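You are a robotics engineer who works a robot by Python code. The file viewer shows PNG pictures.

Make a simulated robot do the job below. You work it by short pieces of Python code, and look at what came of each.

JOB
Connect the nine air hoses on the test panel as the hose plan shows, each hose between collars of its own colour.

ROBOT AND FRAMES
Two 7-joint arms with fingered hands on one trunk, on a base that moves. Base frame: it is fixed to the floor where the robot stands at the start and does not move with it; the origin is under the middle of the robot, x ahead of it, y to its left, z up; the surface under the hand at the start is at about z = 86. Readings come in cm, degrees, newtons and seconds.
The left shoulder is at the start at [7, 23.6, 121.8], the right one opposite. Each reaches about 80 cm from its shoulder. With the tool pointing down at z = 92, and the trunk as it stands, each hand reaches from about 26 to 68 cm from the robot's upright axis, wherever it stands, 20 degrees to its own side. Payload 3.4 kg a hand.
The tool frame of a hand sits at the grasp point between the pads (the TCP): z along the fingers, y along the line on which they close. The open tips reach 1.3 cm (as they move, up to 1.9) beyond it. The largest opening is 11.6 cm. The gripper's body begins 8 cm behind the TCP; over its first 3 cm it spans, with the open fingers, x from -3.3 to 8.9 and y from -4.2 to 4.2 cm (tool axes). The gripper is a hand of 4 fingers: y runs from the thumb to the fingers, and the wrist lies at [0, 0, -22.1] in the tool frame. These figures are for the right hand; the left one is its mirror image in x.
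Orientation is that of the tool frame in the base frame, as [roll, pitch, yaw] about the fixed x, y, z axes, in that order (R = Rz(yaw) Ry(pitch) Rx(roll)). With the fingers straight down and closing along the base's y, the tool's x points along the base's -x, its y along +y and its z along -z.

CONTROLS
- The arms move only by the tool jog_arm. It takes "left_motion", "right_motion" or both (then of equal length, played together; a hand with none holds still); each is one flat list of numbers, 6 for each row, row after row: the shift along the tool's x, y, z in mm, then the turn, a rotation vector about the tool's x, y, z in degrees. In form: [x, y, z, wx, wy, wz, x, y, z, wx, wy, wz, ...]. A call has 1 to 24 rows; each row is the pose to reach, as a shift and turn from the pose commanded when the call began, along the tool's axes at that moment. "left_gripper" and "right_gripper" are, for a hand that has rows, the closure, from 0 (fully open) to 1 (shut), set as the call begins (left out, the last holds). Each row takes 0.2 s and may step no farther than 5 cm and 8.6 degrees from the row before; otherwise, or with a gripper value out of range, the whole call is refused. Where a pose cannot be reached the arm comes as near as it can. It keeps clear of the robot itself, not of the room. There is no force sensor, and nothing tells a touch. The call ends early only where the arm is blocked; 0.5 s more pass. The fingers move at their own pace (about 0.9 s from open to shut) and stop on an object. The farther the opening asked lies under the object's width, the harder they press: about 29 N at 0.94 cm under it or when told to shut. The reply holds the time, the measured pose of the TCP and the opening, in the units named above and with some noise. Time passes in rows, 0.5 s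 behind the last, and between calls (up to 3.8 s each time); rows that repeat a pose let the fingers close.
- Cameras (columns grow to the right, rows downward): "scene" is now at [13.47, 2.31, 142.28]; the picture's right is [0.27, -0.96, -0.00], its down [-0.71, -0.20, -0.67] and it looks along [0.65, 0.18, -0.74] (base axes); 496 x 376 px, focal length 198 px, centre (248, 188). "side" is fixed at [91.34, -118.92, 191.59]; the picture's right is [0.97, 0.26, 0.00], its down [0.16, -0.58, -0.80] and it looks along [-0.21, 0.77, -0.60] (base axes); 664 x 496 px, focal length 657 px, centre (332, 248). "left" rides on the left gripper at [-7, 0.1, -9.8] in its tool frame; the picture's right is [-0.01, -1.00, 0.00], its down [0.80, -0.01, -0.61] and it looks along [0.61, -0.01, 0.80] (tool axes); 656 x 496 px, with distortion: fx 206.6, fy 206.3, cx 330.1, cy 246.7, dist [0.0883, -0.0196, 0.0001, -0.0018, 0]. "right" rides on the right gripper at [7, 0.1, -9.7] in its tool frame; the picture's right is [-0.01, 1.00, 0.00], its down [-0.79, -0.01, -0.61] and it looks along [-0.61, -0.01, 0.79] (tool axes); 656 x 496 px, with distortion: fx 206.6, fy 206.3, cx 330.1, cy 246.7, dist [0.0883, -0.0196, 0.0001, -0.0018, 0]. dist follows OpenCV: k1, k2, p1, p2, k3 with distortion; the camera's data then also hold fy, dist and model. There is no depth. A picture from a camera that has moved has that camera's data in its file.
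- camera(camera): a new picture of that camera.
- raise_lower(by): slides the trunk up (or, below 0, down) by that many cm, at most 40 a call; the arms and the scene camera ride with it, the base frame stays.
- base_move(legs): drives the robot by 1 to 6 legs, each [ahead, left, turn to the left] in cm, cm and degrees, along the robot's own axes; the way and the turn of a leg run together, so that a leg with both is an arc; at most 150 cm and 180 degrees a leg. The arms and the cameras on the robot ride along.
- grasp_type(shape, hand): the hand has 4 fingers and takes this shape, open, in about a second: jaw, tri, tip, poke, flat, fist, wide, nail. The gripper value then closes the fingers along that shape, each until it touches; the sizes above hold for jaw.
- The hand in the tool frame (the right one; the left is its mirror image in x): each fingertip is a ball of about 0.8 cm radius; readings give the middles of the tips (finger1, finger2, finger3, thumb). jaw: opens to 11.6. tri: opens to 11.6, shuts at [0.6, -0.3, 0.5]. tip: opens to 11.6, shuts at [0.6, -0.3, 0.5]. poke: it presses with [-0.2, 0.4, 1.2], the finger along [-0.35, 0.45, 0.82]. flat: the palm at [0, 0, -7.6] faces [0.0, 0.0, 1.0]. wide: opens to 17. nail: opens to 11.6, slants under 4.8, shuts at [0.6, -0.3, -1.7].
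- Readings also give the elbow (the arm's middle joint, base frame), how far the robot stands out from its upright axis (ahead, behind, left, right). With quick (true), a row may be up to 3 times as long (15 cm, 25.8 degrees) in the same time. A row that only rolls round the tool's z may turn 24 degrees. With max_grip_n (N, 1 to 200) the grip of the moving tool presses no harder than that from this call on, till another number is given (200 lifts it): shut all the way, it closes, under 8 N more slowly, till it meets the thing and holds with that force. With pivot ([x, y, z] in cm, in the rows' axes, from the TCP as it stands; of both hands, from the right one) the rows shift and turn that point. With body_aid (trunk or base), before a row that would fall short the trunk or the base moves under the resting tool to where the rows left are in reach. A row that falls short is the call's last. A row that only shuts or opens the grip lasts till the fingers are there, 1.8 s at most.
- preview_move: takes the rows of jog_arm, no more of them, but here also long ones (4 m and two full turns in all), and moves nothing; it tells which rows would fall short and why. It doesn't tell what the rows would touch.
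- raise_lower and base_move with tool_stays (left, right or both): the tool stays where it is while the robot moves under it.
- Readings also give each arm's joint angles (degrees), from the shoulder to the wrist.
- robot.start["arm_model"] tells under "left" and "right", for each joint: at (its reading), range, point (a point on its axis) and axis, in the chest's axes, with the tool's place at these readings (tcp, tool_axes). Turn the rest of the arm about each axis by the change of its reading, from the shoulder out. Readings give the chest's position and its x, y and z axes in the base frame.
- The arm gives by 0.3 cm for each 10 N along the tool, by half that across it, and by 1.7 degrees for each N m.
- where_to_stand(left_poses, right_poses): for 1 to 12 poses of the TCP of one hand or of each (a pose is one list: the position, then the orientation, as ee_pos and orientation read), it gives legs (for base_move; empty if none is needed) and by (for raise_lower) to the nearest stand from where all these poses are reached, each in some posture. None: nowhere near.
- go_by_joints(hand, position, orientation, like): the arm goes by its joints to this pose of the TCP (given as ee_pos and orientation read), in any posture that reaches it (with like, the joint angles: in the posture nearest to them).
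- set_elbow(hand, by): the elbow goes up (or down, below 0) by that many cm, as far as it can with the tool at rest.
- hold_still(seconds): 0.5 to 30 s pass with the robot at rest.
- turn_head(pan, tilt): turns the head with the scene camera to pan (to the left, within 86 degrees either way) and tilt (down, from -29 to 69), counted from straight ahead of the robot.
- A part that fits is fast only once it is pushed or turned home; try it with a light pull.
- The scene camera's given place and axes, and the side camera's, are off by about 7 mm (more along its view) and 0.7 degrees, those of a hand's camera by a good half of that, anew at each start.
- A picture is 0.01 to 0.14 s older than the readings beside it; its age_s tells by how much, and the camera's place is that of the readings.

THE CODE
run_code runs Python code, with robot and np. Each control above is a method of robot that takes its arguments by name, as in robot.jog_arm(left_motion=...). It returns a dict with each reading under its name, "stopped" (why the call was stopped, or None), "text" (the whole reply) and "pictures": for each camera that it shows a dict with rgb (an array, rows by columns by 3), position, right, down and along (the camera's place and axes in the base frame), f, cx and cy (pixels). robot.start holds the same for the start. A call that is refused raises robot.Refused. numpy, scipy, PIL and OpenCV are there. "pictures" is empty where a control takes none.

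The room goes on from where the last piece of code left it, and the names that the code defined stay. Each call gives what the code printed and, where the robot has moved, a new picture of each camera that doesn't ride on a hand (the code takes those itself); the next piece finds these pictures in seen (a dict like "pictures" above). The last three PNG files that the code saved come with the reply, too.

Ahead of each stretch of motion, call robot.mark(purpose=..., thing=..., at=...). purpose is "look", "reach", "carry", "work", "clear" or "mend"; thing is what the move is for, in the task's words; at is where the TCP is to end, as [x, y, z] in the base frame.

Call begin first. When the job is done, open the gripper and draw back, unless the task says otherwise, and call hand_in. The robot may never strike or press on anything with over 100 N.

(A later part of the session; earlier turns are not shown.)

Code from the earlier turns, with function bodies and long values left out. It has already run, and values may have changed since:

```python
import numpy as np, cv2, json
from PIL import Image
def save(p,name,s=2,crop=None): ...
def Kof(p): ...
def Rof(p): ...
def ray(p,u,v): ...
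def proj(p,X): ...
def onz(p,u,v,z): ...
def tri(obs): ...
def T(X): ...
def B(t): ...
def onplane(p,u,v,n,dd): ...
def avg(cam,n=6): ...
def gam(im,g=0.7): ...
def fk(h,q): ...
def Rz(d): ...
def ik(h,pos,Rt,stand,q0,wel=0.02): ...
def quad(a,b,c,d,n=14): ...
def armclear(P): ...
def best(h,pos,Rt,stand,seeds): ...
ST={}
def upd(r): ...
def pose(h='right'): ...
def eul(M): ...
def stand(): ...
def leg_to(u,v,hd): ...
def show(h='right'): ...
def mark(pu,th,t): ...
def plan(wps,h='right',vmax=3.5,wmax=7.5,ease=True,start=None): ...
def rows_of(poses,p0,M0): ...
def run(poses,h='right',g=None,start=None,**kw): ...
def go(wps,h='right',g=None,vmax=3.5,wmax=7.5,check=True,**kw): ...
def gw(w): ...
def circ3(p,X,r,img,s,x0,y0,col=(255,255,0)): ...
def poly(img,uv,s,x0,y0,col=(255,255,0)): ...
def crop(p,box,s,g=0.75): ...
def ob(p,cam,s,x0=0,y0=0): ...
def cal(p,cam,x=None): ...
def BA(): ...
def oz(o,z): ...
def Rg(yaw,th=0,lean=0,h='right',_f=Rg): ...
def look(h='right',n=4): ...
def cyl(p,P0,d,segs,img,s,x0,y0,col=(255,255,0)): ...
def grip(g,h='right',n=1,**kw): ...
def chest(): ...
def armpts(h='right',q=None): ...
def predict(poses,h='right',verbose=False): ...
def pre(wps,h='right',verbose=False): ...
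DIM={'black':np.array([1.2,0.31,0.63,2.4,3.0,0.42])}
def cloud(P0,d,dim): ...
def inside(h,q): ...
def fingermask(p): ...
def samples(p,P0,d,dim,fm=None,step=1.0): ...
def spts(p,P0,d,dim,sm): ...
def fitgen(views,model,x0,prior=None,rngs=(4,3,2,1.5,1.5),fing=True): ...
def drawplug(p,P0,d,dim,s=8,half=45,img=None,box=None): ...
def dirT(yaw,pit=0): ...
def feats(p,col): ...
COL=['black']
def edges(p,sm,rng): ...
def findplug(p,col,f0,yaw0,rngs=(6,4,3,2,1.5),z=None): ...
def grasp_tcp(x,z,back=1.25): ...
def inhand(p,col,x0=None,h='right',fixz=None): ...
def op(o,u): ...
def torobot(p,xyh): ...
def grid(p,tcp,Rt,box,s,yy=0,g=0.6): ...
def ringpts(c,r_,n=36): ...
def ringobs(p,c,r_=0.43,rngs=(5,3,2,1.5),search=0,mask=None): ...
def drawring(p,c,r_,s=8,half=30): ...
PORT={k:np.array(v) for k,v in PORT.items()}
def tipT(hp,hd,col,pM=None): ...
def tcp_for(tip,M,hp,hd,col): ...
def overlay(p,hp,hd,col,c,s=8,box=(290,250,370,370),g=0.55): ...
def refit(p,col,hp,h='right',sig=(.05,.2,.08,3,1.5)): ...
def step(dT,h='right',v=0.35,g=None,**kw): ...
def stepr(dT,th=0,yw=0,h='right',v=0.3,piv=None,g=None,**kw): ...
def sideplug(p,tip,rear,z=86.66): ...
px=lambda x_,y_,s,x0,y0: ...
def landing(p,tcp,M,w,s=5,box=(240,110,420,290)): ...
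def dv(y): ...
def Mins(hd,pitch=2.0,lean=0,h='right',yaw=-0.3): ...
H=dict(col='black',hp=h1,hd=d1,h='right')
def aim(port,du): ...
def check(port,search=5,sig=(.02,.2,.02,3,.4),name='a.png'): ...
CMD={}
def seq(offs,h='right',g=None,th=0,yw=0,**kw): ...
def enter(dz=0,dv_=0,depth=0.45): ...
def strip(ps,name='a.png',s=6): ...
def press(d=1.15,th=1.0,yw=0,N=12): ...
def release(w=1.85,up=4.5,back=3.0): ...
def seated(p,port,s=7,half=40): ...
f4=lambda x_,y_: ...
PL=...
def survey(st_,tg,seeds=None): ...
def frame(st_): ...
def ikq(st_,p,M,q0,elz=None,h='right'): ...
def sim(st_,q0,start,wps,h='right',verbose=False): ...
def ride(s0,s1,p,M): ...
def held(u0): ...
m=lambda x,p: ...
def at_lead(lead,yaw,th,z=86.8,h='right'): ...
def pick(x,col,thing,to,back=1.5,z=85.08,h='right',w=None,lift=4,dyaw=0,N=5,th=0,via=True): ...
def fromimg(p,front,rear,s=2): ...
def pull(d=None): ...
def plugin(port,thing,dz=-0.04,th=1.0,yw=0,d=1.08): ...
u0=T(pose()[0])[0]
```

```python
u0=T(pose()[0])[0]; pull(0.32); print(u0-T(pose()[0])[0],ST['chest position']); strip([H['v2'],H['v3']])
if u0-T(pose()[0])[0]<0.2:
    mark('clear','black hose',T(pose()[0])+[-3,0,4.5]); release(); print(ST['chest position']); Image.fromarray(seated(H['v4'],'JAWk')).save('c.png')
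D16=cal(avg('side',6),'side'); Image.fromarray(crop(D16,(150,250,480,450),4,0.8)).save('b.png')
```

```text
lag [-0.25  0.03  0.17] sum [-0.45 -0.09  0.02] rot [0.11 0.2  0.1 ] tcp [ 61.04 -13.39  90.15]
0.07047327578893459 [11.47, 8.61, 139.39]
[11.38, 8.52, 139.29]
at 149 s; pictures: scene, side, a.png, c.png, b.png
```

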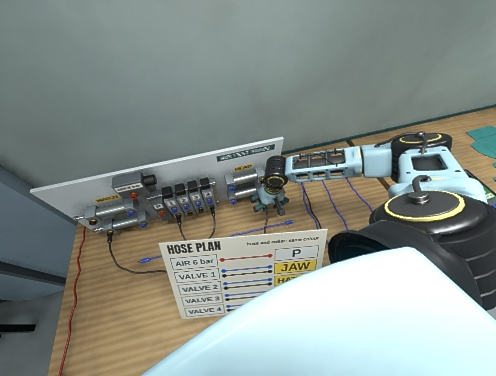

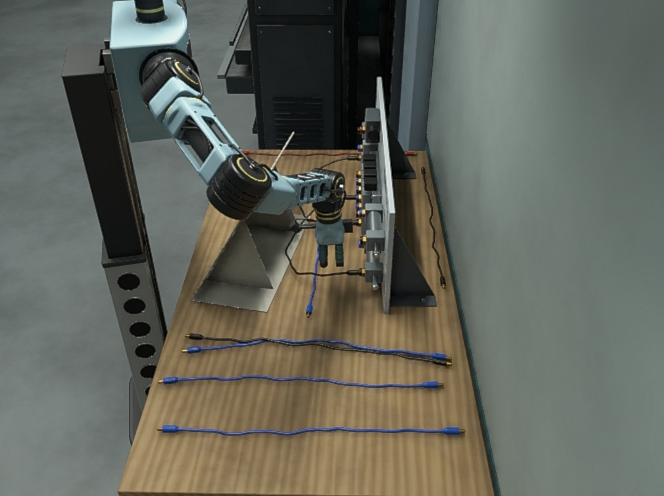

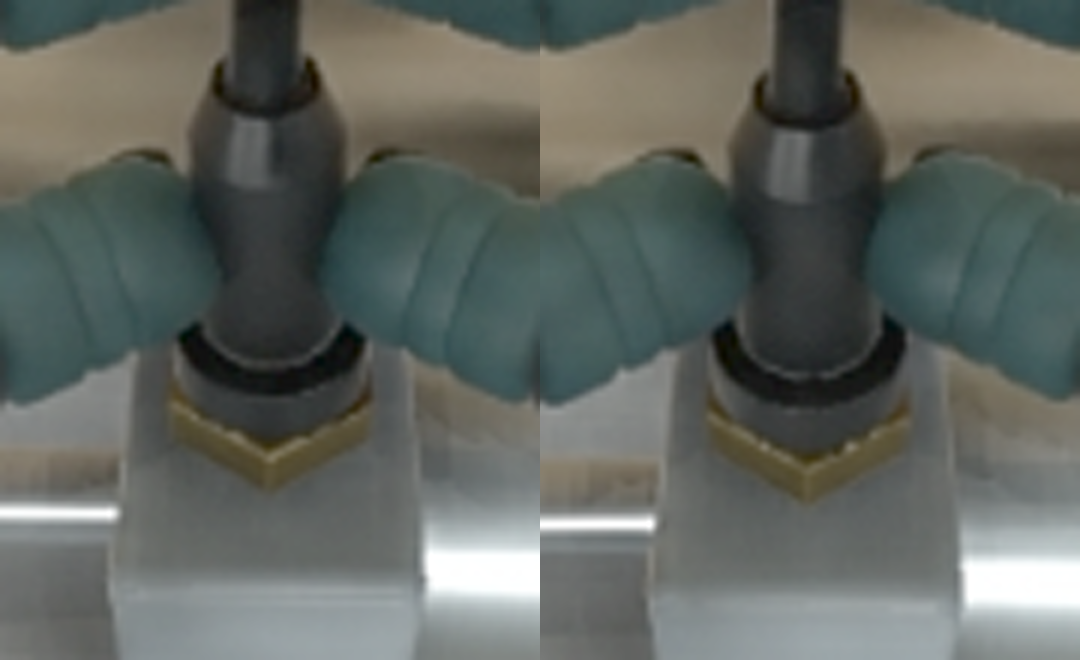

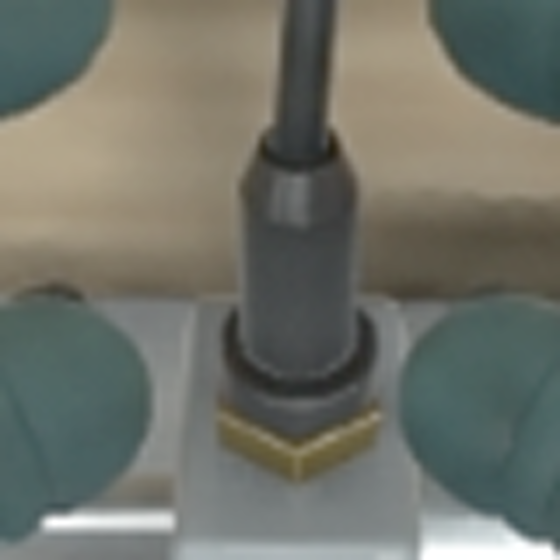

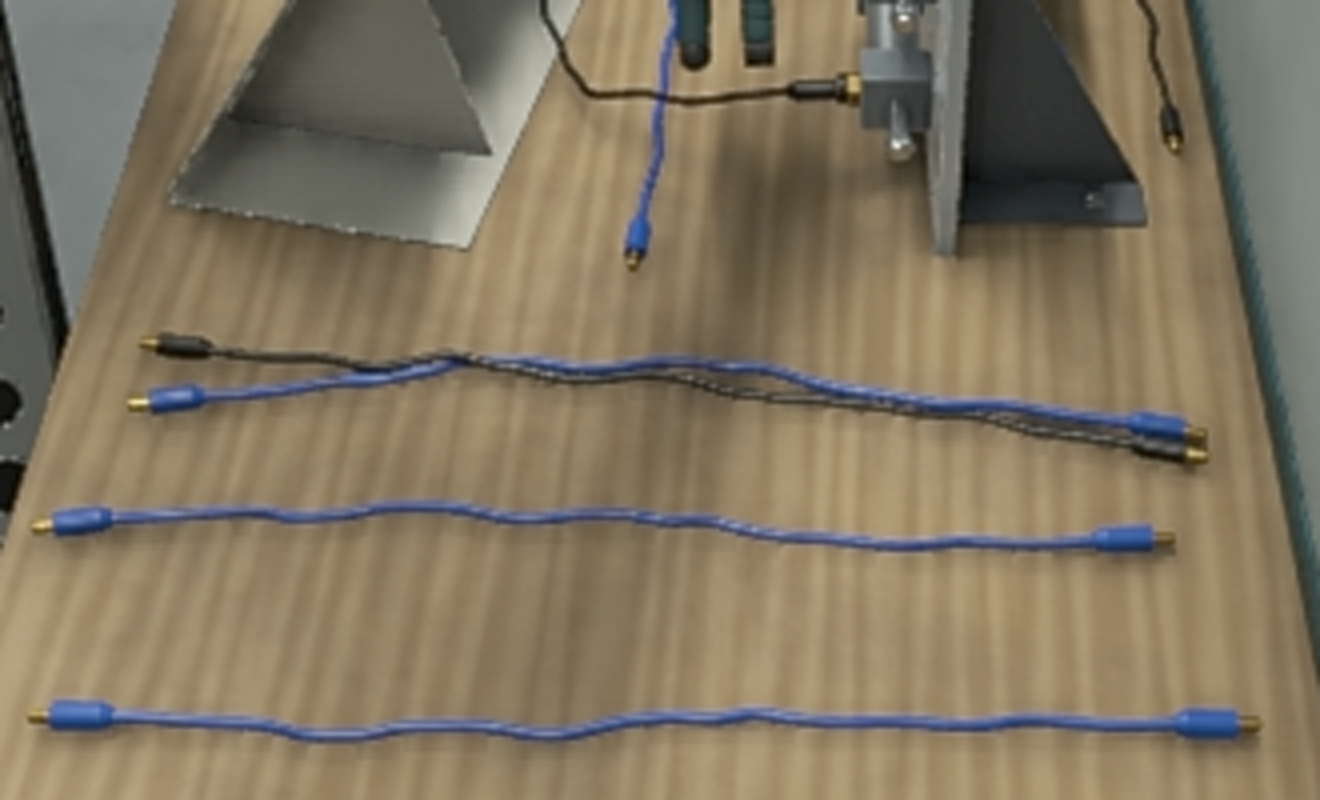

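```python
f4=lambda x_,y_:px(x_,y_,4,150,250)
x=sideplug(D16,f4(140,344),f4(213,349)); x[2]%=360; print(x)
PL.update(bBnear=sideplug(D16,f4(128,405),f4(205,396)),bCnear=sideplug(D16,f4(32,526),f4(112,518)),bDnear=sideplug(D16,f4(28,717),f4(113,715)),bBfar=sideplug(D16,f4(1207,436),f4(1128,421)),bCfar=sideplug(D16,f4(1175,541),f4(1092,540)),bDfar=sideplug(D16,f4(1260,724),f4(1175,722))); print(PL)
qn=np.array(ST['right_joint angles']); s0=stand()
path=[([52,-26,98],Rg(45)),([40,-32,96],Rg(120)),(grasp_tcp(x,89.5,1.5),Rg(x[2])),(grasp_tcp(x,85.1,1.5),Rg(x[2])),(grasp_tcp(x,92,1.5),Rg(x[2])),([40,-32,102],Rg(130)),([52,-20,104],Rg(70)),([55,0,100],Rg(20)),([56,11,95],Rg(0,3)),([60.5,11,91],Rg(0,4))]
print(sim(s0,qn,pose(),path,verbose=True))
```

```text
[ 25.52 -30.42 175.32]
{'Dnear': array([  27.32,  -30.08, -157.46]), 'Dfar': array([ 82.64, -34.01, -14.03]), 'Bright': array([ 59.76, -59.25, -92.2 ]), 'bBnear': array([  25.76,  -34.89, -169.77]), 'bBfar': array([ 82.77, -36.33, -14.3 ]), 'bCnear': array([  22.41,  -43.79, -171.52]), 'bCfar': array([ 80.06, -44.19,  -0.13]), 'bDnear': array([  25.  ,  -56.17, -177.57]), 'bDfar': array([ 82.88, -55.81,  -0.88])}
[ 57. -15.  95.] [ 43.  70. -79. 111.  59. -64. -33.] [ 40. -37. 131.] [10.   9.7]
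[ 57. -17.  96.] [ 43.  75. -79. 113.  61. -62. -42.] [ 39. -39. 133.] [10.4 10.4]
[ 56. -20.  97.] [ 43.  81. -79. 115.  64. -60. -53.] [ 37. -40. 134.] [10.9 11.3]
[ 55. -22.  97.] [ 42.  85. -80. 117.  66. -58. -63.] [ 36. -41. 136.] [11.3 12.1]
[ 54. -24.  98.] [ 42.  89. -80. 118.  68. -56. -74.] [ 35. -41. 137.] [11.6 13.1]
[ 53. -25.  98.] [ 41.  92. -81. 119.  70. -55. -83.] [ 34. -42. 138.] [11.7 14.1]
[ 52. -26.  98.] [ 40.  95. -82. 120.  70. -53. -92.] [ 33. -42. 139.] [11.4 15.2]
[ 50. -27.  98.] [  39.   97.  -83.  121.   70.  -51. -100.] [ 33. -42. 140.] [10.9 16.4]
[ 49. -28.  98.] [  38.   99.  -83.  122.   70.  -49. -108.] [ 32. -42. 141.] [10.4 17.6]
[ 48. -29.  98.] [  37.  101.  -85.  123.   69.  -46. -116.] [ 31. -42. 142.] [10.  18.9]
[ 47. -30.  98.] [  36.  103.  -86.  124.   68.  -44. -123.] [ 31. -42. 142.] [ 9.6 20.2]
[ 46. -30.  97.] [  34.  105.  -87.  124.   67.  -42. -131.] [ 30. -42. 143.] [ 9.3 21.5]
[ 45. -31.  97.] [  33.  106.  -88.  125.   66.  -39. -138.] [ 30. -42. 143.] [ 9.  22.7]
[ 43. -31.  97.] [  31.  108.  -89.  126.   64.  -37. -144.] [ 30. -42. 144.] [ 8.7 24. ]
[ 42. -32.  97.] [  30.  108.  -90.  127.   61.  -34. -150.] [ 30. -42. 144.] [ 8.4 25.2]
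[ 41. -32.  96.] [  28.  109.  -91.  128.   58.  -32. -155.] [ 30. -42. 145.] [ 8.  26.5]
[ 39. -32.  96.] [  26.  110.  -93.  129.   53.  -30. -158.] [ 29. -42. 145.] [ 7.7 27.7]
[ 38. -32.  95.] [  25.  110.  -95.  130.   47.  -29. -160.] [ 29. -42. 145.] [ 7.4 29.3]
[ 36. -32.  95.] [  25.  109.  -99.  131.   38.  -28. -161.] [ 29. -42. 145.] [ 7.2 31. ]
[ 34. -31.  94.] [  25.  109. -103.  131.   29.  -27. -161.] [ 29. -42. 145.] [ 7.3 32.8]
[ 32. -31.  93.] [  25.  107. -107.  131.   19.  -27. -160.] [ 30. -42. 144.] [ 7.7 34.2]
[ 30. -31.  92.] [  25.  104. -111.  130.   10.  -27. -160.] [ 30. -42. 143.] [ 8.1 35.1]
[ 29. -31.  91.] [  24.  101. -113.  128.    4.  -28. -161.] [ 31. -42. 141.] [ 8.3 35.7]
[ 29. -31.  89.] [  24.   97. -114.  125.    1.  -28. -164.] [ 31. -42. 140.] [ 8.1 35.6]
[ 29. -31.  85.] [  22.   88. -114.  116.   -3.  -28. -157.] [ 33. -42. 136.] [ 7.4 35. ]
[ 29. -31.  87.] [  23.   92. -114.  120.   -2.  -28. -160.] [ 32. -42. 137.] [ 7.6 35.2]
[ 29. -31.  91.] [  21.  102. -110.  129.    2.  -28. -166.] [ 31. -42. 142.] [ 8.5 36.1]
[ 29. -31.  94.] [  21.  107. -109.  134.    6.  -27. -166.] [ 30. -42. 144.] [ 9.  36.5]
[ 31. -31.  96.] [  19.  113. -104.  137.   15.  -26. -166.] [ 29. -42. 147.] [ 9.  35.9]
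[ 33. -31.  98.] [  16.  117.  -96.  139.   27.  -25. -167.] [ 29. -41. 149.] [ 9.3 34.3]
[ 35. -32. 100.] [  13.  121.  -88.  139.   41.  -23. -169.] [ 29. -40. 151.] [ 9.8 32.4]
[ 37. -32. 101.] [  11.  123.  -81.  139.   54.  -24. -171.] [ 30. -40. 152.] [10.5 30.5]
[ 40. -32. 102.] [  11.  124.  -76.  137.   65.  -25. -172.] [ 30. -39. 152.] [11.2 28.8]
[ 41. -32. 102.] [  12.  123.  -73.  136.   71.  -28. -169.] [ 30. -40. 152.] [11.7 27.3]
[ 43. -31. 103.] [  14.  121.  -70.  135.   75.  -32. -163.] [ 30. -40. 151.] [11.9 25.7]
[ 45. -30. 103.] [  15.  119.  -67.  134.   77.  -37. -155.] [ 30. -40. 150.] [12.1 23.9]
[ 46. -29. 103.] [  17.  115.  -63.  133.   77.  -42. -146.] [ 31. -41. 149.] [12.3 22.1]
[ 48. -27. 104.] [  18.  111.  -59.  132.   77.  -47. -136.] [ 31. -41. 147.] [12.7 20.4]
[ 50. -25. 104.] [  19.  106.  -56.  132.   76.  -53. -126.] [ 32. -42. 145.] [13.1 18.9]
[ 51. -23. 104.] [  20.  100.  -53.  131.   75.  -59. -116.] [ 33. -42. 142.] [13.7 17.7]
[ 52. -21. 104.] [  21.   94.  -51.  130.   73.  -65. -106.] [ 34. -42. 140.] [14.  16.9]
[ 52. -18. 104.] [ 23.  88. -50. 129.  71. -70. -97.] [ 35. -41. 137.] [13.9 16.3]
[ 53. -16. 104.] [ 24.  81. -50. 128.  68. -76. -86.] [ 37. -40. 134.] [13.2 15.7]
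[ 53. -13. 103.] [ 26.  73. -50. 126.  64. -81. -76.] [ 38. -39. 131.] [12. 15.]
[ 54. -10. 102.] [ 28.  65. -52. 124.  60. -86. -66.] [ 39. -36. 128.] [10.4 14.3]
[ 54.  -6. 102.] [ 30.  57. -53. 120.  57. -90. -57.] [ 41. -34. 125.] [ 8.5 13.5]
[ 55.  -3. 101.] [ 32.  49. -55. 116.  53. -93. -48.] [ 42. -31. 123.] [ 6.6 12.8]
[ 55.   0. 100.] [ 33.  42. -56. 111.  50. -94. -40.] [ 43. -28. 122.] [ 4.8 12.1]
[55.  4. 99.] [ 34.  34. -58. 106.  45. -95. -33.] [ 43. -24. 120.] [ 2.9 11.7]
[55.  8. 98.] [ 35.  25. -60.  98.  41. -94. -27.] [ 43. -20. 119.] [ 1.4 11.3]
[56. 11. 96.] [ 35.  19. -61.  91.  37. -92. -21.] [ 43. -18. 118.] [ 0.4 10.3]
[57. 11. 94.] [ 35.  17. -62.  86.  36. -89. -21.] [ 43. -17. 118.] [0. 9.]
[59. 11. 92.] [ 37.  15. -62.  77.  36. -84. -24.] [ 44. -16. 118.] [0.3 7.2]
[60. 11. 91.] [ 38.  14. -62.  72.  36. -82. -27.] [ 44. -15. 119.] [0.5 6.2]
({'err': 0.0, 'lim': 0.4, 'j6': 23.5, 'sign': 0.0, 'panel': 6.2}, array([ 38.,  14., -62.,  72.,  36., -82., -27.]), array([ 44., -15., 119.]))
at 149 s; pictures: none, as the robot has not moved
```

```python
mark('reach','third black hose',grasp_tcp(x,85.1,1.5))
wps=[([52,-26,97],Rg(45)),([40,-32,94],Rg(120)),(grasp_tcp(x,89.5,1.5),Rg(x[2]))]
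r=go(wps,wmax=8); show(); print(armclear(armpts()))
R35=look(); x,im=findplug(R35,'black',x,x[2]); Image.fromarray(np.hstack([cv2.resize(im,(900,900)),landing(R35,grasp_tcp(x,85.1,1.45),Rg(x[2]),1.9)])).save('a.png')
```

```text
t 154.6 right tcp(T) [ 28.95 -30.39  89.6 ] w 1.78 q [  17.   97. -107.  126.   -0.  -29. -162.] el [ 32. -43. 140.] stand [ 13.    5.7  14.8 139.3]
(np.float64(8.190715921522221), np.float64(35.863098446822214))
plug [ 25.29 -30.24 172.27] rms 0.19
at 155 s; pictures: scene, side, a.png
```

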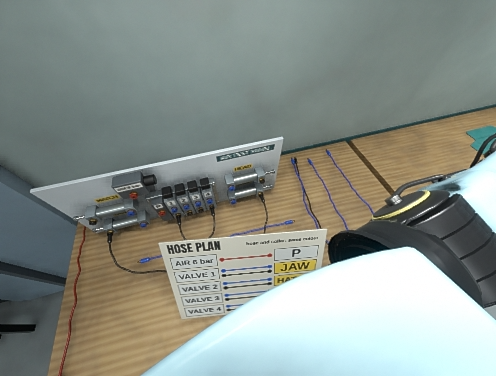

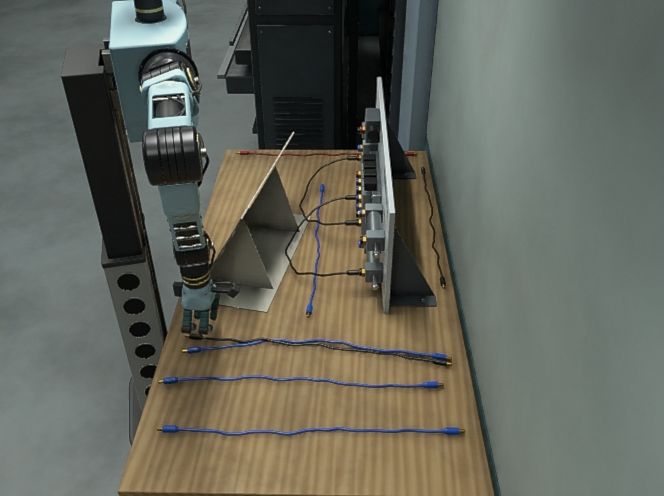

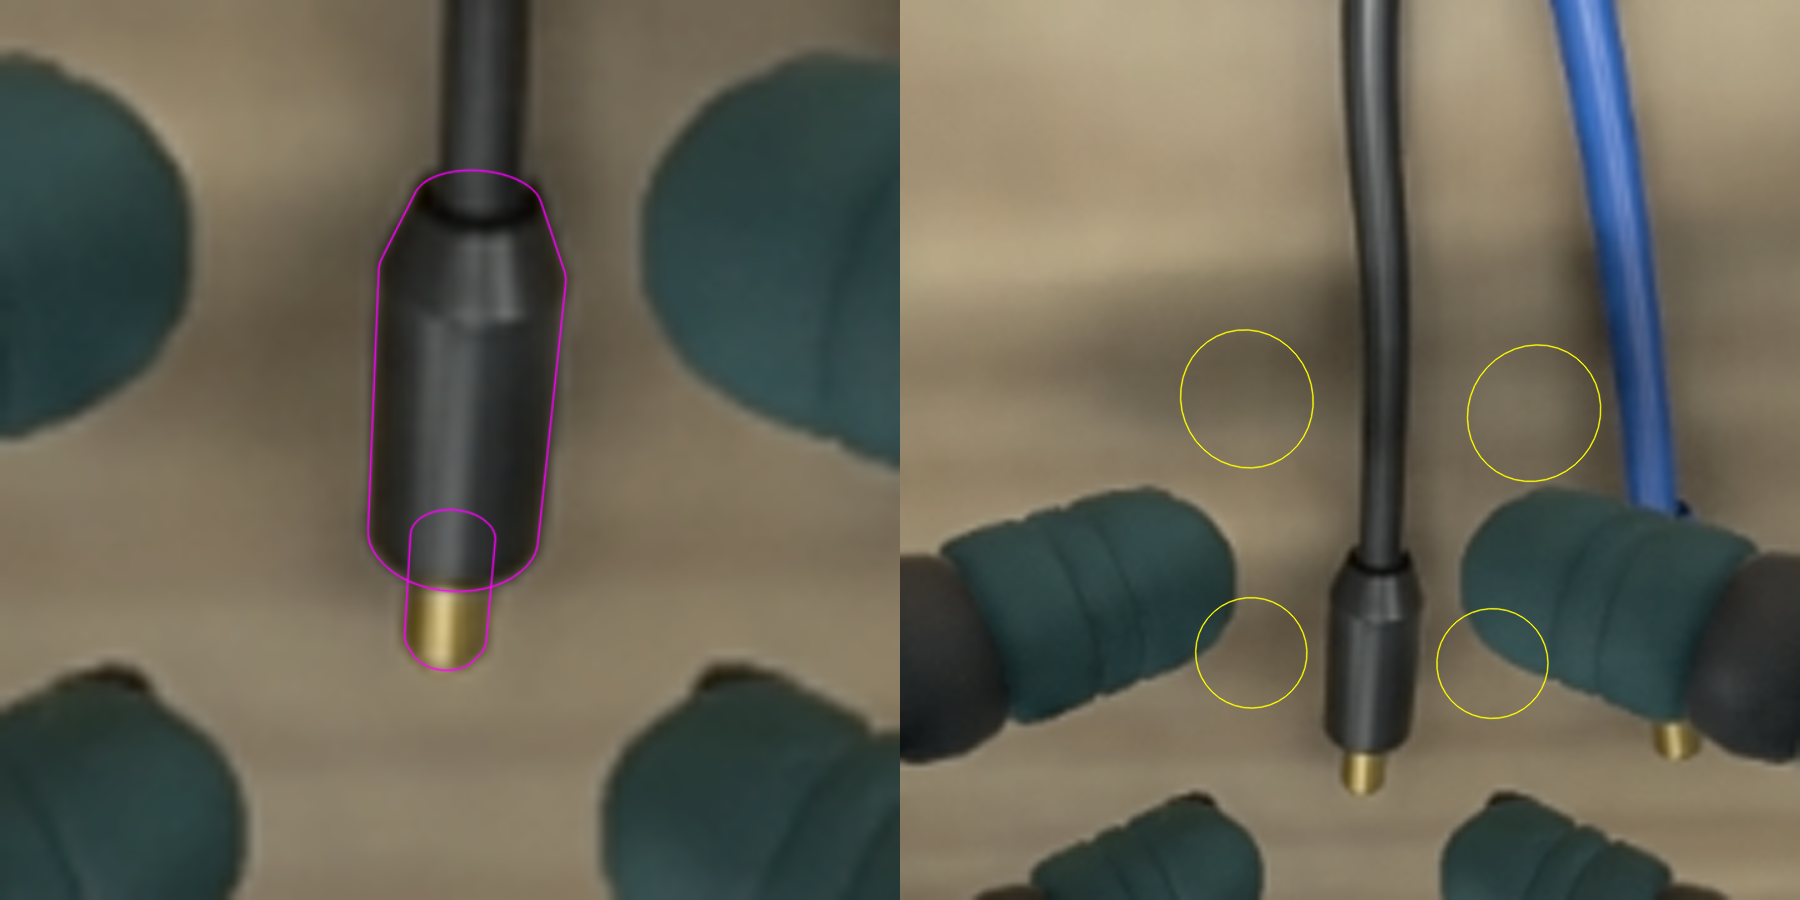

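```python
pick(x,'black','third black hose',[60.5,11,91],back=1.55); show()
wps=[([34,-32,96],Rg(135)),([44,-30,104],Rg(95)),([54,-14,105],Rg(45))]
print(pre(wps))
```

```text
down err [-0.08 -0.13  0.  ]
[[1.85, 0.89, -1.73], [-1.89, 1.48, -1.74], [-1.92, -1.36, -1.65], [1.91, -0.8, -1.75]]
[[1.85, 0.89, -1.73], [-1.9, 1.35, -1.73], [-1.89, -1.22, -1.81], [1.91, -0.8, -1.75]]
inhand [-3.11  0.09 -1.63 -1.55 -3.06] sd [0.05 0.01 0.04 0.18 0.55] rms 0.21
t 159.2 right tcp(T) [ 28.53 -30.78  88.97] w 0.31 q [  16.   96. -107.  124.   -3.  -29. -157.] el [ 32. -42. 139.] stand [ 13.    5.7  14.8 139.4]
(array([ 8.33, 15.64]), array([ 32.,  76., -54., 127.,  68., -81., -72.]), np.float64(0.0))
at 159 s; pictures: scene, side, a.png
```

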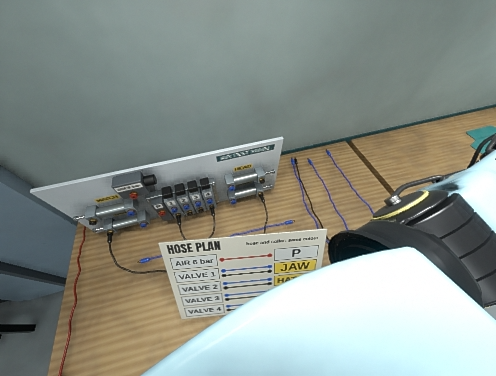

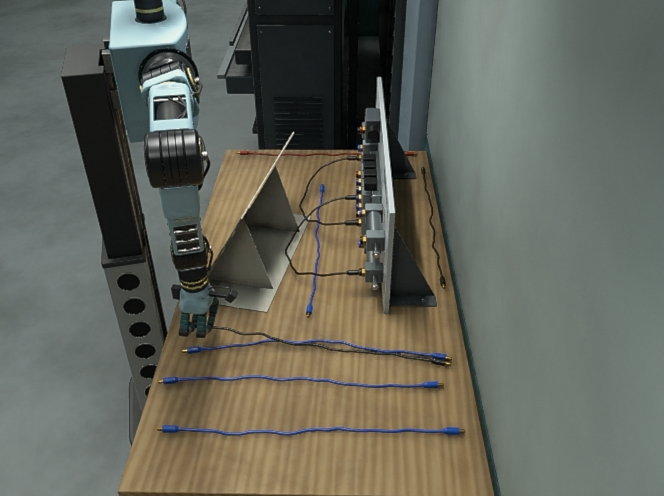

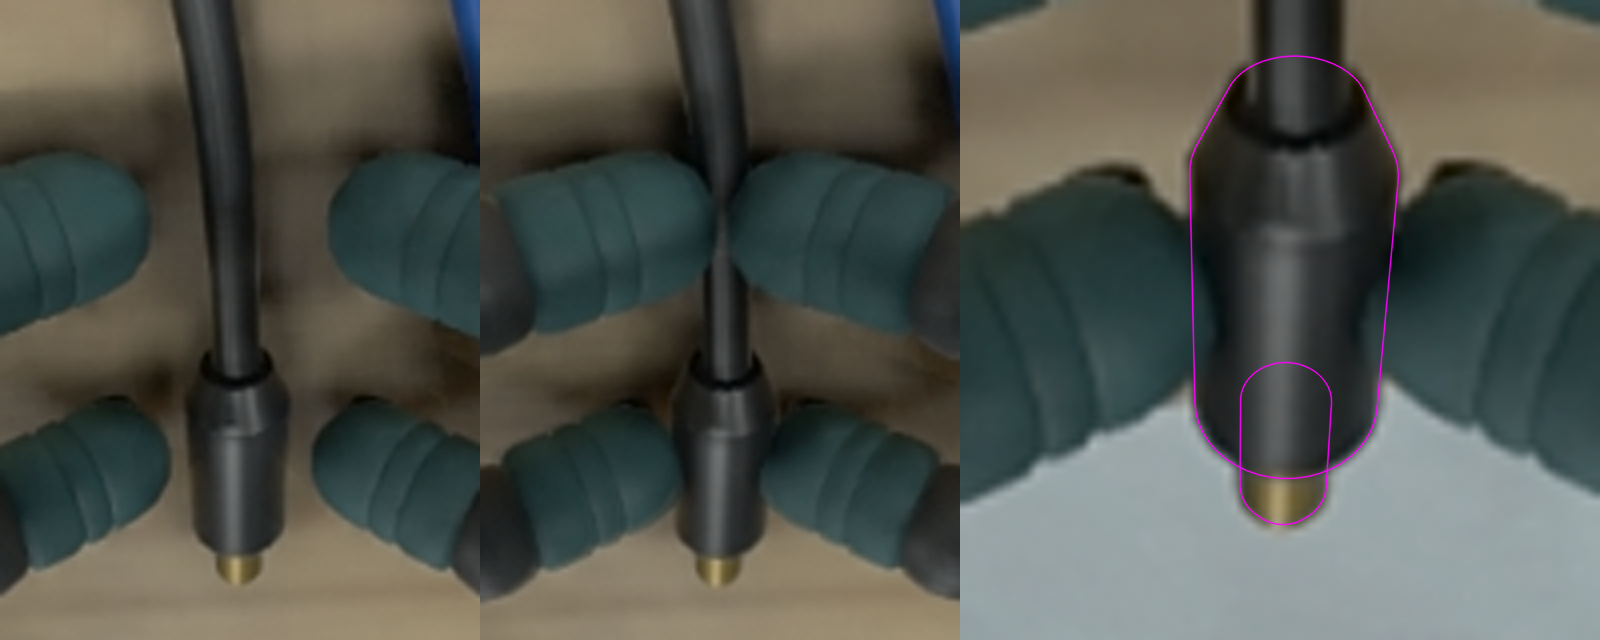

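```python
def _dt(x,h): sg=-1 if h=='right' else 1; y,t=np.radians(x[3:5]); return np.array([sg*np.cos(y)*np.cos(t),np.sin(y)*np.cos(t),-np.sin(t)])
ZP=[-1.53]
def zpin(x): return x[2]+(abs(x[0])-1.9)*np.tan(np.radians(x[4]))
def inhand(p,col,x0,h='right',sig=(.5,.5,.3,10,4)):
    COL[0]=col; x0=np.array(x0,float); m=lambda x,p:(p['tcp']+p['Rt']@x[:3],p['Rt']@_dt(x,h),DIM[col])
    x,sd,e=fitgen([p],m,x0,prior=lambda x:np.r_[(x-x0)/np.array(sig),np.full(30,(zpin(x)-ZP[0])/0.04)],rngs=(4,3,2,1.5,1.5)); print('inhand',x,'rms',round(e,2))
    return x,_dt(x,h),drawplug(p,*m(x,p),s=8,half=40)
def refit(p,col,hp,h='right',sig=None):
    COL[0]=col; m=lambda x,p:(p['tcp']+p['Rt']@x[:3],p['Rt']@_dt(x,h),DIM[col])
    x,sd,e=fitgen([p],m,hp,prior=lambda x:np.r_[(x-hp)/np.array([.05,.2,.1,3,1]),np.full(30,(zpin(x)-ZP[0])/0.04),np.full(20,(x[4]-hp[4])/2)],rngs=(4,3,2,1.5)); print('inhand',x,'rms',round(e,2)); return x,_dt(x,h)
H['hp'],H['hd'],_=inhand(H['ref'],'black',H['hp'])
r=go(wps,wmax=7.5); show()
p=look(); H['hp'],H['hd'],i1=inhand(p,'black',H['hp']); H['M']=Mins(H['hd'],2)
wps2=[([55,0,101],Rg(15,2)),(aim('V3k',-4)+[0,0,4],H['M']),(aim('V3k',-2.4)+[0,0,0.3],H['M']),(aim('V3k',-1.4),H['M'])]
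qn=np.array(ST['right_joint angles']); s0=stand(); ez=ST['right_elbow'][2]
for dz in(0,3,5,7):
    q0,e,P=ikq(s0,*pose(),qn,elz=ez+dz); print(dz,sim(s0,q0,pose(),wps2))
```

```text
inhand [-3.29  0.09 -1.5  -1.57 -1.34] rms 0.24
t 163.7 right tcp(T) [ 54.09 -13.86 105.18] w 0.32 q [ 35.  77. -57. 128.  69. -80. -72.] el [ 38. -39. 133.] stand [ 13.    5.7  14.8 139.5]
inhand [-2.96  0.16 -1.44 -1.4  -4.6 ] rms 0.3
hand yaw,tilt [1.09 6.6 ]
0 ({'err': 0.0, 'lim': 18.0, 'j6': 79.4, 'sign': 1.3, 'panel': 8.0}, array([ 39.,  18., -70.,  79.,  37., -79., -20.]), array([ 44., -17., 119.]))
3 ({'err': 0.0, 'lim': 18.0, 'j6': 69.2, 'sign': 4.2, 'panel': 8.0}, array([ 56.,  20., -93.,  79.,  53., -69.,  -9.]), array([ 48., -16., 124.]))
5 ({'err': 0.0, 'lim': 18.0, 'j6': 60.5, 'sign': 4.2, 'panel': 8.0}, array([  67.,   18., -110.,   79.,   64.,  -61.,   -3.]), array([ 51., -15., 128.]))
7 ({'err': 0.0, 'lim': 13.9, 'j6': 53.9, 'sign': 4.2, 'panel': 8.0}, array([  75.,   15., -121.,   79.,   72.,  -54.,    0.]), array([ 52., -13., 131.]))
at 166 s; pictures: scene, side
```

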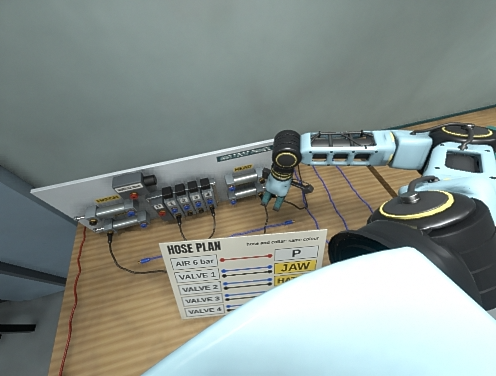

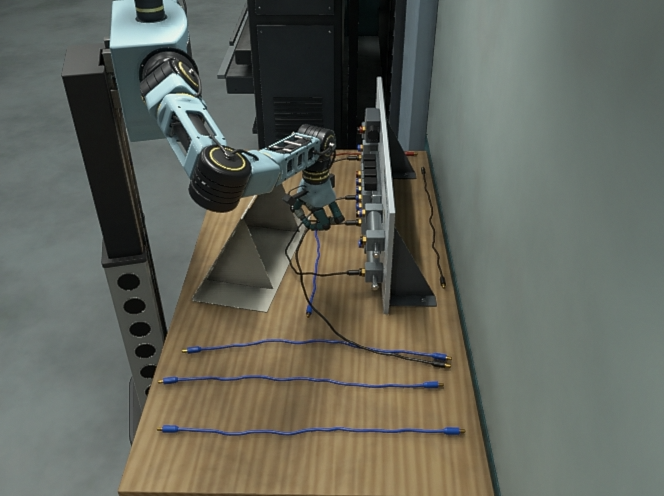

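```python
hpA,hdA,iA=inhand(H['ref'],'black',[-3.3,0.09,-1.5,-1.5,-1.5])
Image.fromarray(np.hstack([iA,i1,overlay(p,hpA,hdA,'black',PORT['V3k'],s=8,box=(290,252,370,332))[:,640:]])).save('a.png'); print(ST['right_fingertips'])
```

```text
inhand [-3.29  0.09 -1.5  -1.57 -1.34] rms 0.24
[[1.85, 0.89, -1.73], [-1.88, 1.19, -1.74], [-1.89, -1.22, -1.81], [1.97, -0.71, -1.65]]
at 166 s; pictures: a.png
```

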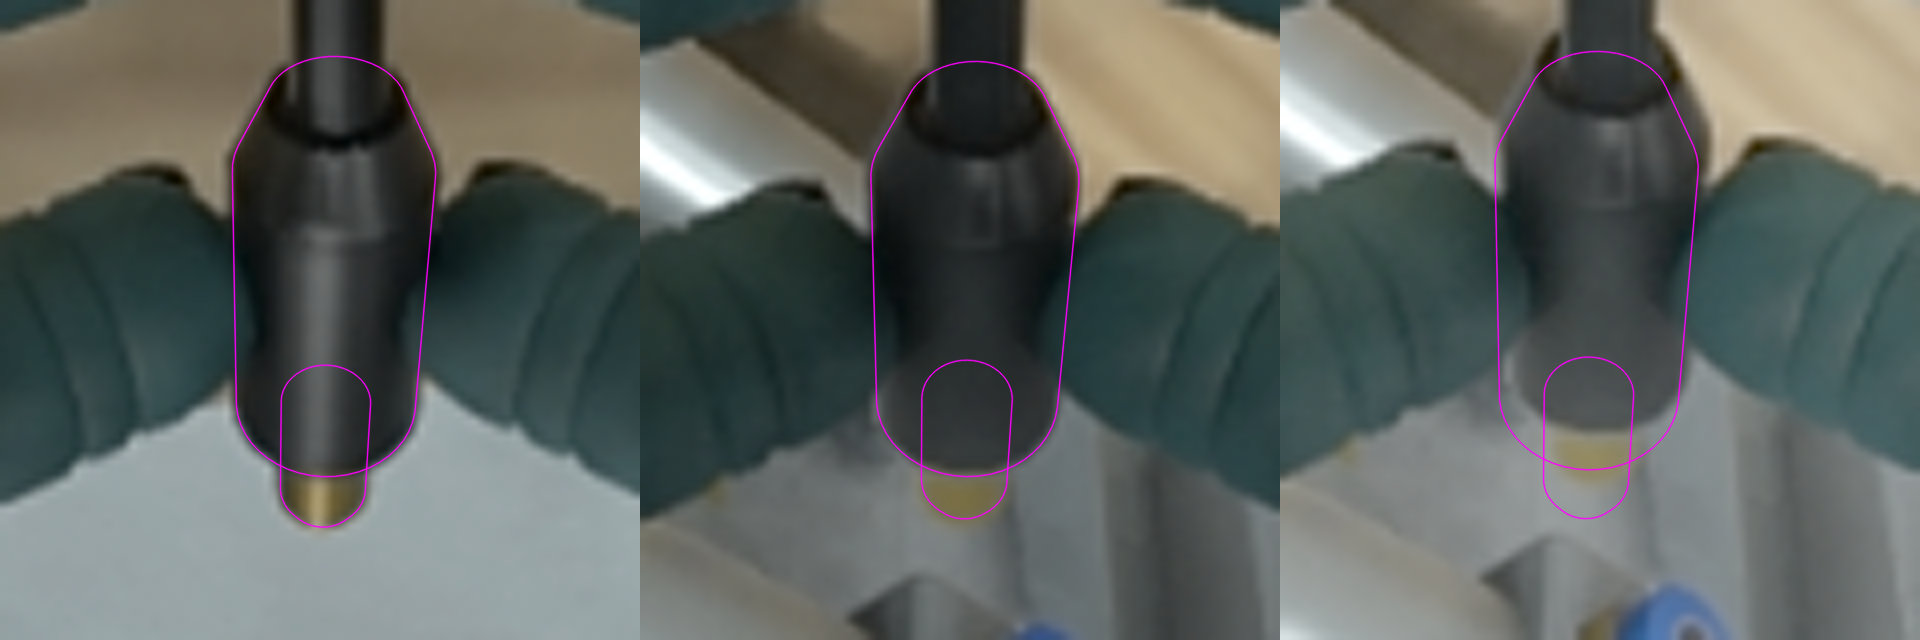

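```python
r=upd(robot.set_elbow(hand='right',by=4)); show()
H['M']=Mins(H['hd'],1)
wps2=[([55,0,101],Rg(15,2)),(aim('V3k',-4)+[0,0,4],H['M']),(aim('V3k',-2.4)+[0,0,0.3],H['M']),(aim('V3k',-1.4),H['M'])]
w=pre(wps2); print(w)
r=go(wps2,vmax=2.5); show(); print(ST['right_fingertips']); check('V3k'); save(H['view'],'right.png',2)
def sideview(c=None,name='b.png',s=20):
    Dv=cal(avg('side',8),'side'); h=H['h']; p,M=pose(h); uv=proj(Dv,p+M@H['hp'][:3]); box=(int(uv[0])-14,int(uv[1])-14,int(uv[0])+22,int(uv[1])+14)
    im=crop(Dv,box,s,0.6); raw=im.copy(); drawplug(Dv,p+M@H['hp'][:3],M@H['hd'],DIM[H['col']],s=s,img=im,box=box)
    for k,c in PORT.items(): poly(im,proj(Dv,ringpts(c,0.9)),s,box[0],box[1],(0,255,0))
    Image.fromarray(np.hstack([raw,im])).save(name)
sideview()
```

```text
t 167.4 right tcp(T) [ 54.   -13.79 105.03] w 0.31 q [ 75.  79. -99. 128.  72. -73. -69.] el [ 40. -39. 137.] stand [ 13.    5.7  14.8 139.5]
hand yaw,tilt [1.09 5.6 ]
(array([4.6 , 7.85]), array([ 60.,  19., -98.,  78.,  58., -67.,  -8.]), np.float64(0.0))
t 170.9 right tcp(T) [58.61 10.62 90.84] w 0.31 q [  62.   20. -101.   79.   59.  -66.   -7.] el [ 50. -17. 126.] stand [ 13.    5.7  14.8 139.4]
[[1.85, 0.89, -1.73], [-1.88, 1.19, -1.74], [-1.89, -1.22, -1.81], [1.97, -0.71, -1.65]]
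inhand [-3.24  0.12 -1.42 -2.08 -4.71] rms 0.31
ring [63.9  11.06 92.82] r 0.451 w 1.0 tip [62.9  10.81 92.59] tip-ring [-1.   -0.24 -0.23] dir [ 1.   -0.01  0.02]
at 171 s; pictures: scene, side, a.png, right.png, b.png
```

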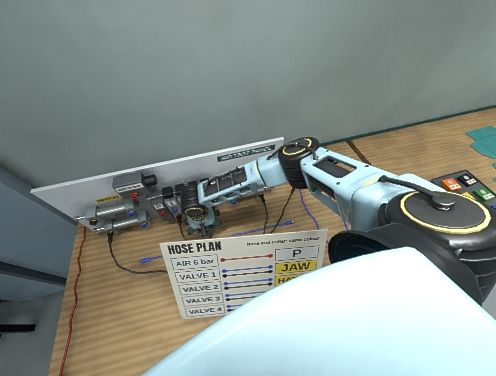

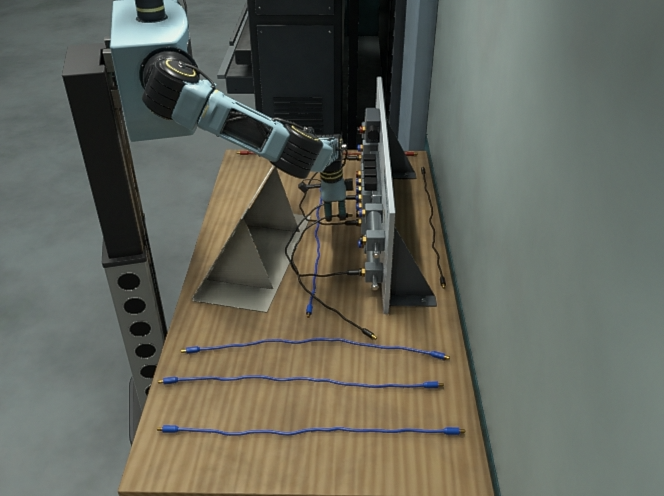

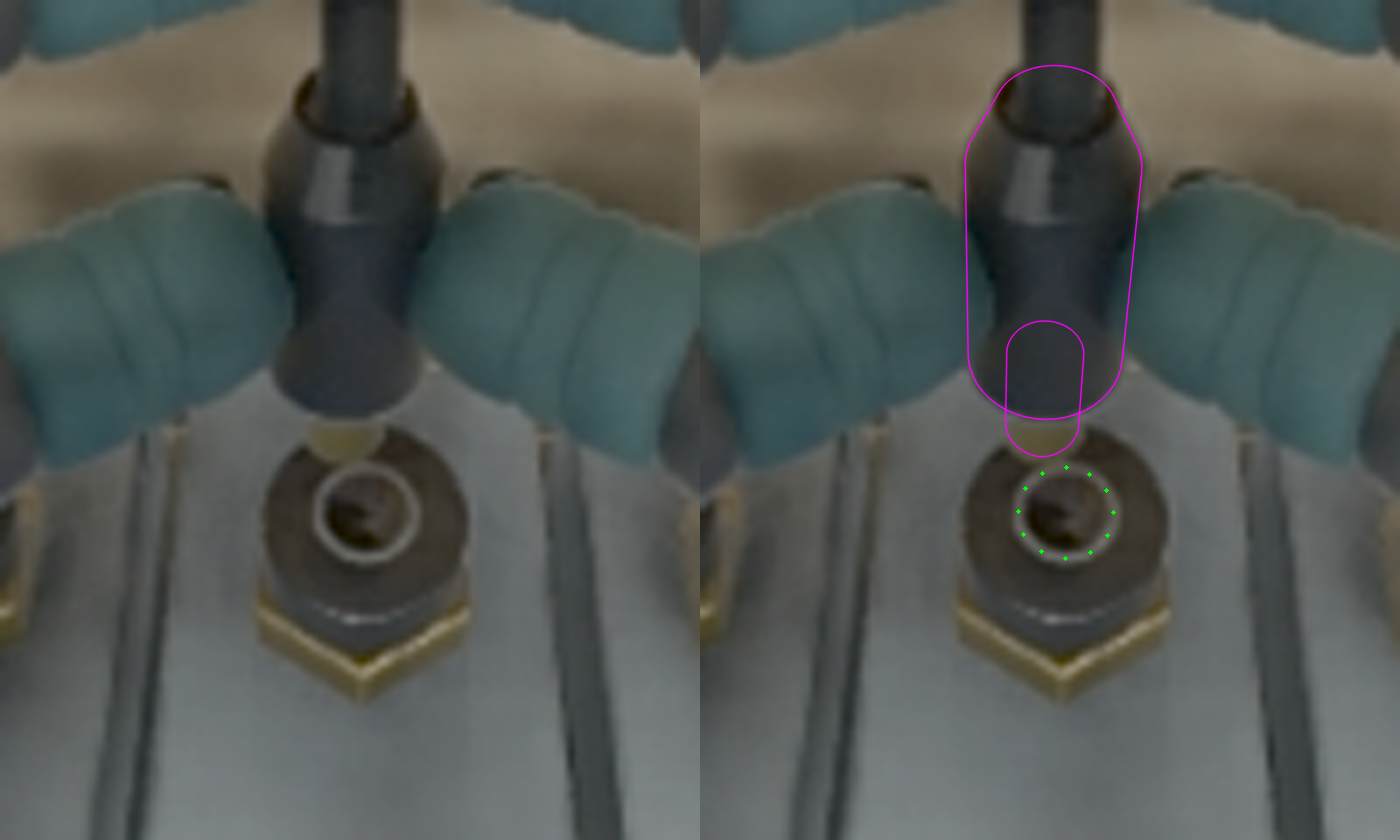

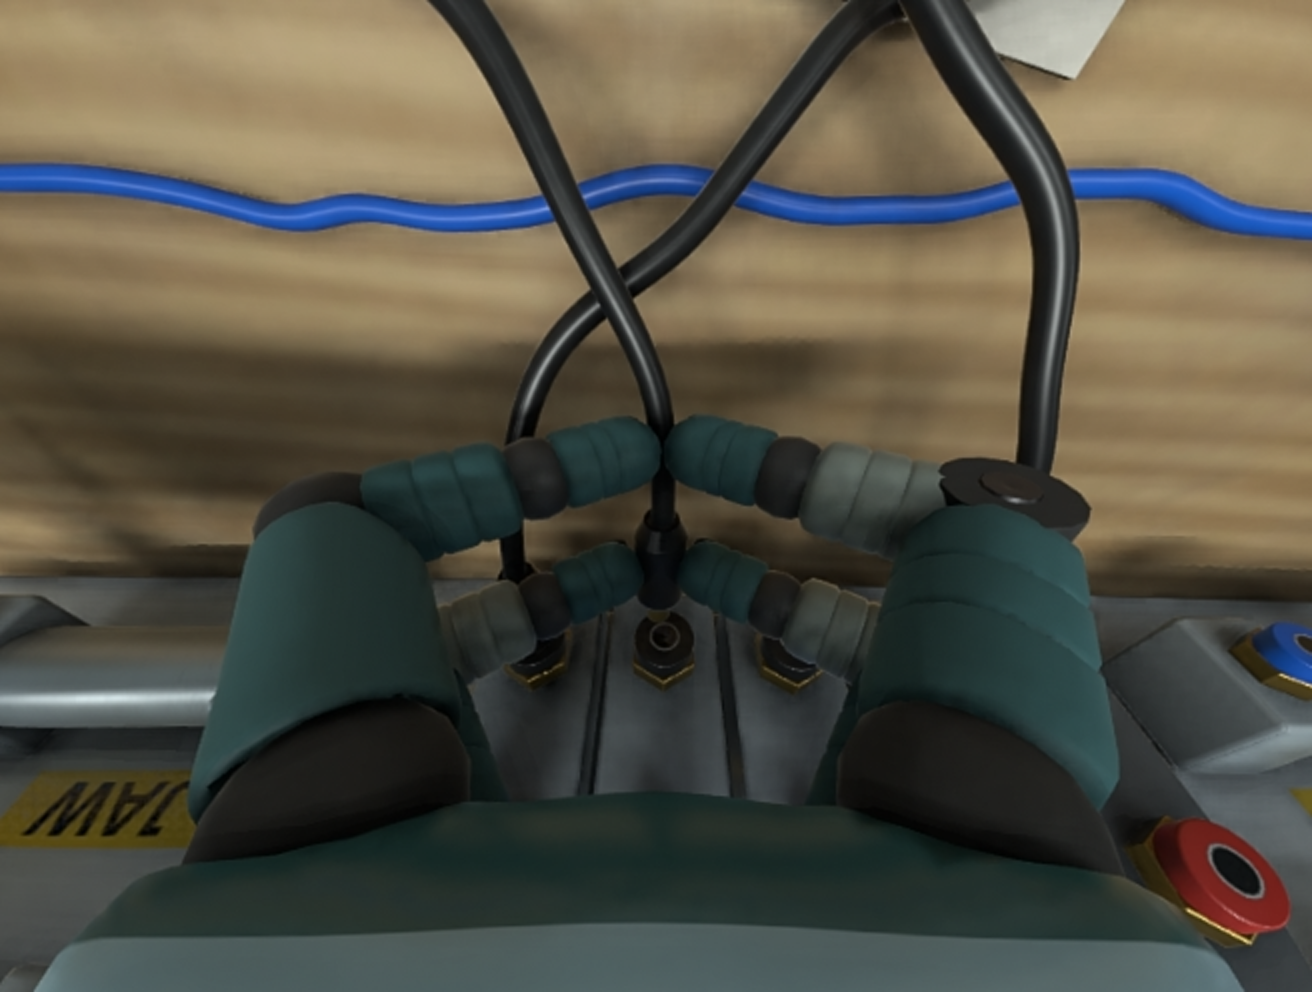

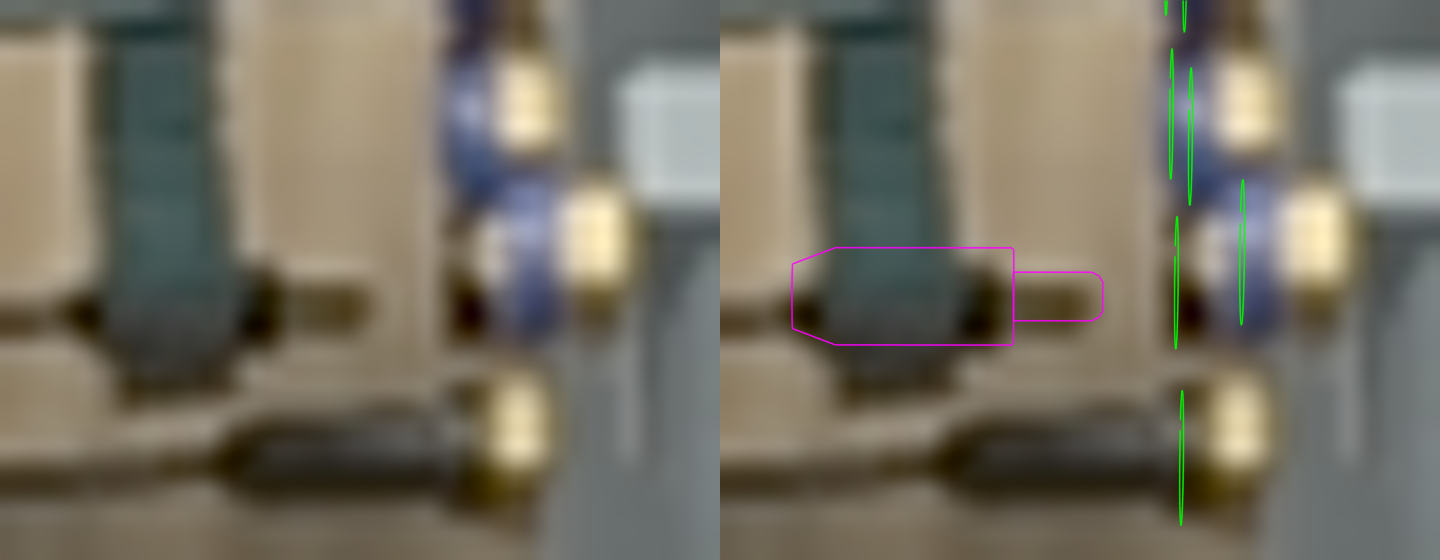

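```python
def chest_u(): return T(ST['chest position'])[0]
def depth(): return (tipT(H['hp'],H['hd'],H['col'],pose(H['h']))-H['c'])[0]
H['cu']=chest_u()
mark('work','black hose into valve 3 black collar',aim('V3k',1.2))
enter(dz=0.04,depth=0.55); print(depth(),chest_u()-H['cu']); strip([H['view'],H['v1']])
```

```text
lag [ 0.17 -0.11 -0.16] sum [ 0.17 -0.11 -0.16] rot [-0.1 -0.  -0. ] tcp [59.99 10.97 91.27]
0.37847413376303507 -0.13304715887078622
at 172 s; pictures: scene, side, a.png
```

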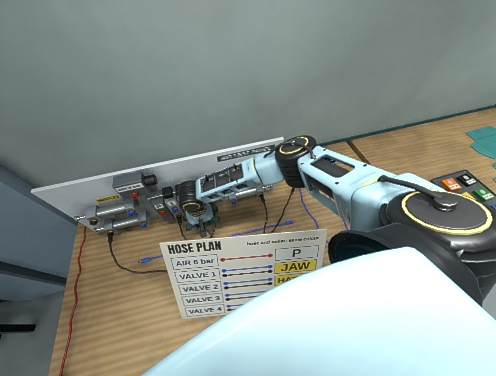

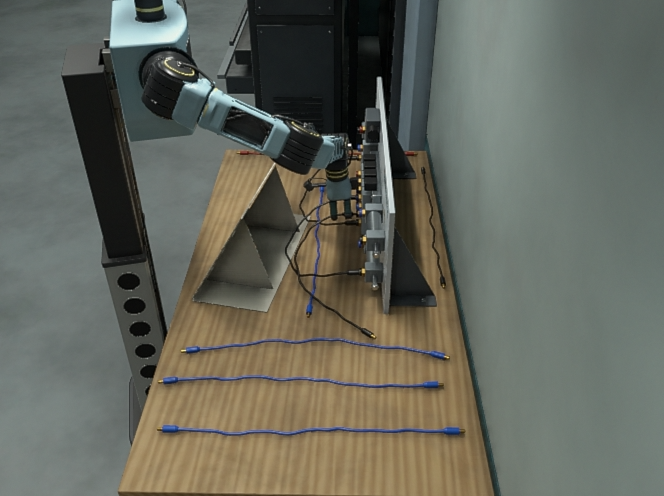

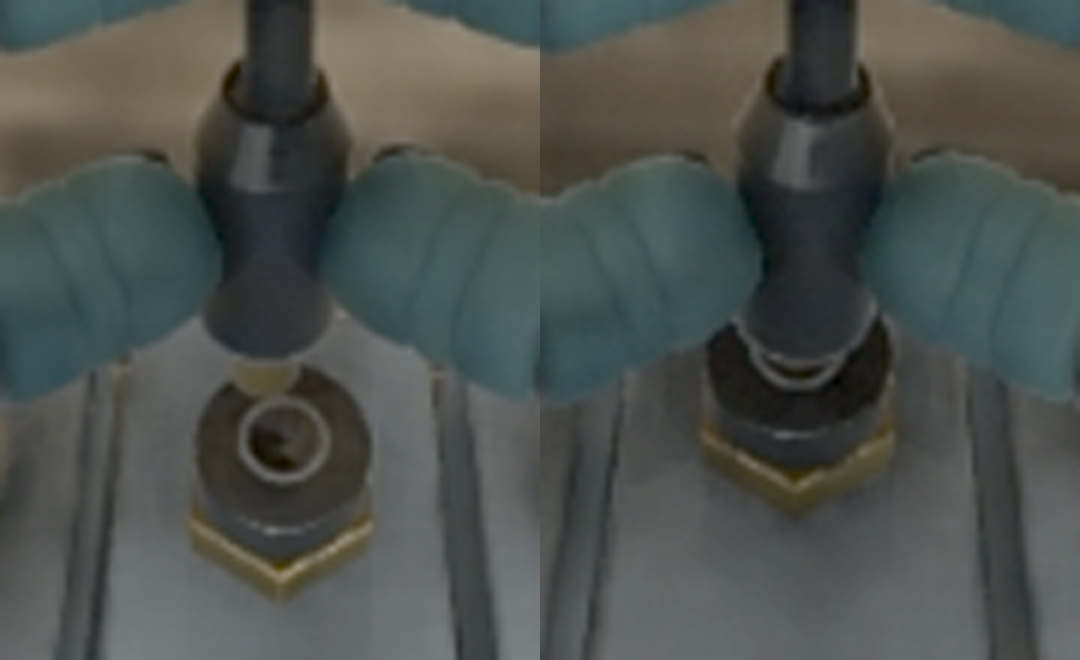

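```python
def home(d=None,dz=0,th=0,yw=0,N=12):
    h=H['h']; d=(1.2-depth())+0.45 if d is None else d
    seq([[d*f,0,dz*min(1,2*f)] for f in(0.1,0.35,0.6,0.85,1.0)],h,g=1.0,th=th,yw=yw,max_grip_n=N); print('depth',round(depth(),2),'trunk',round(chest_u()-H['cu'],2))
    for i in range(2):
        if depth()>0.98 or chest_u()-H['cu']<-0.75: break
        seq([[0.15,0,0],[0.28,0,0]],h); print('depth',round(depth(),2),'trunk',round(chest_u()-H['cu'],2))
    H['v2']=look(h)
def tug():
    h=H['h']; d0=depth(); pull(max(0,H['cu']-chest_u())*1.6+0.4); print('gave',round(d0-depth(),2),'trunk',round(chest_u()-H['cu'],2)); return d0-depth()<0.36
home(dz=-0.2); strip([H['v1'],H['v2']])
```

```text
lag [ 0.51 -0.11 -0.05] sum [ 0.68 -0.21 -0.21] rot [-0.1 -0.1  0. ] tcp [60.75 11.08 91.12]
depth 1.14 trunk -0.35
at 174 s; pictures: scene, side, a.png
```

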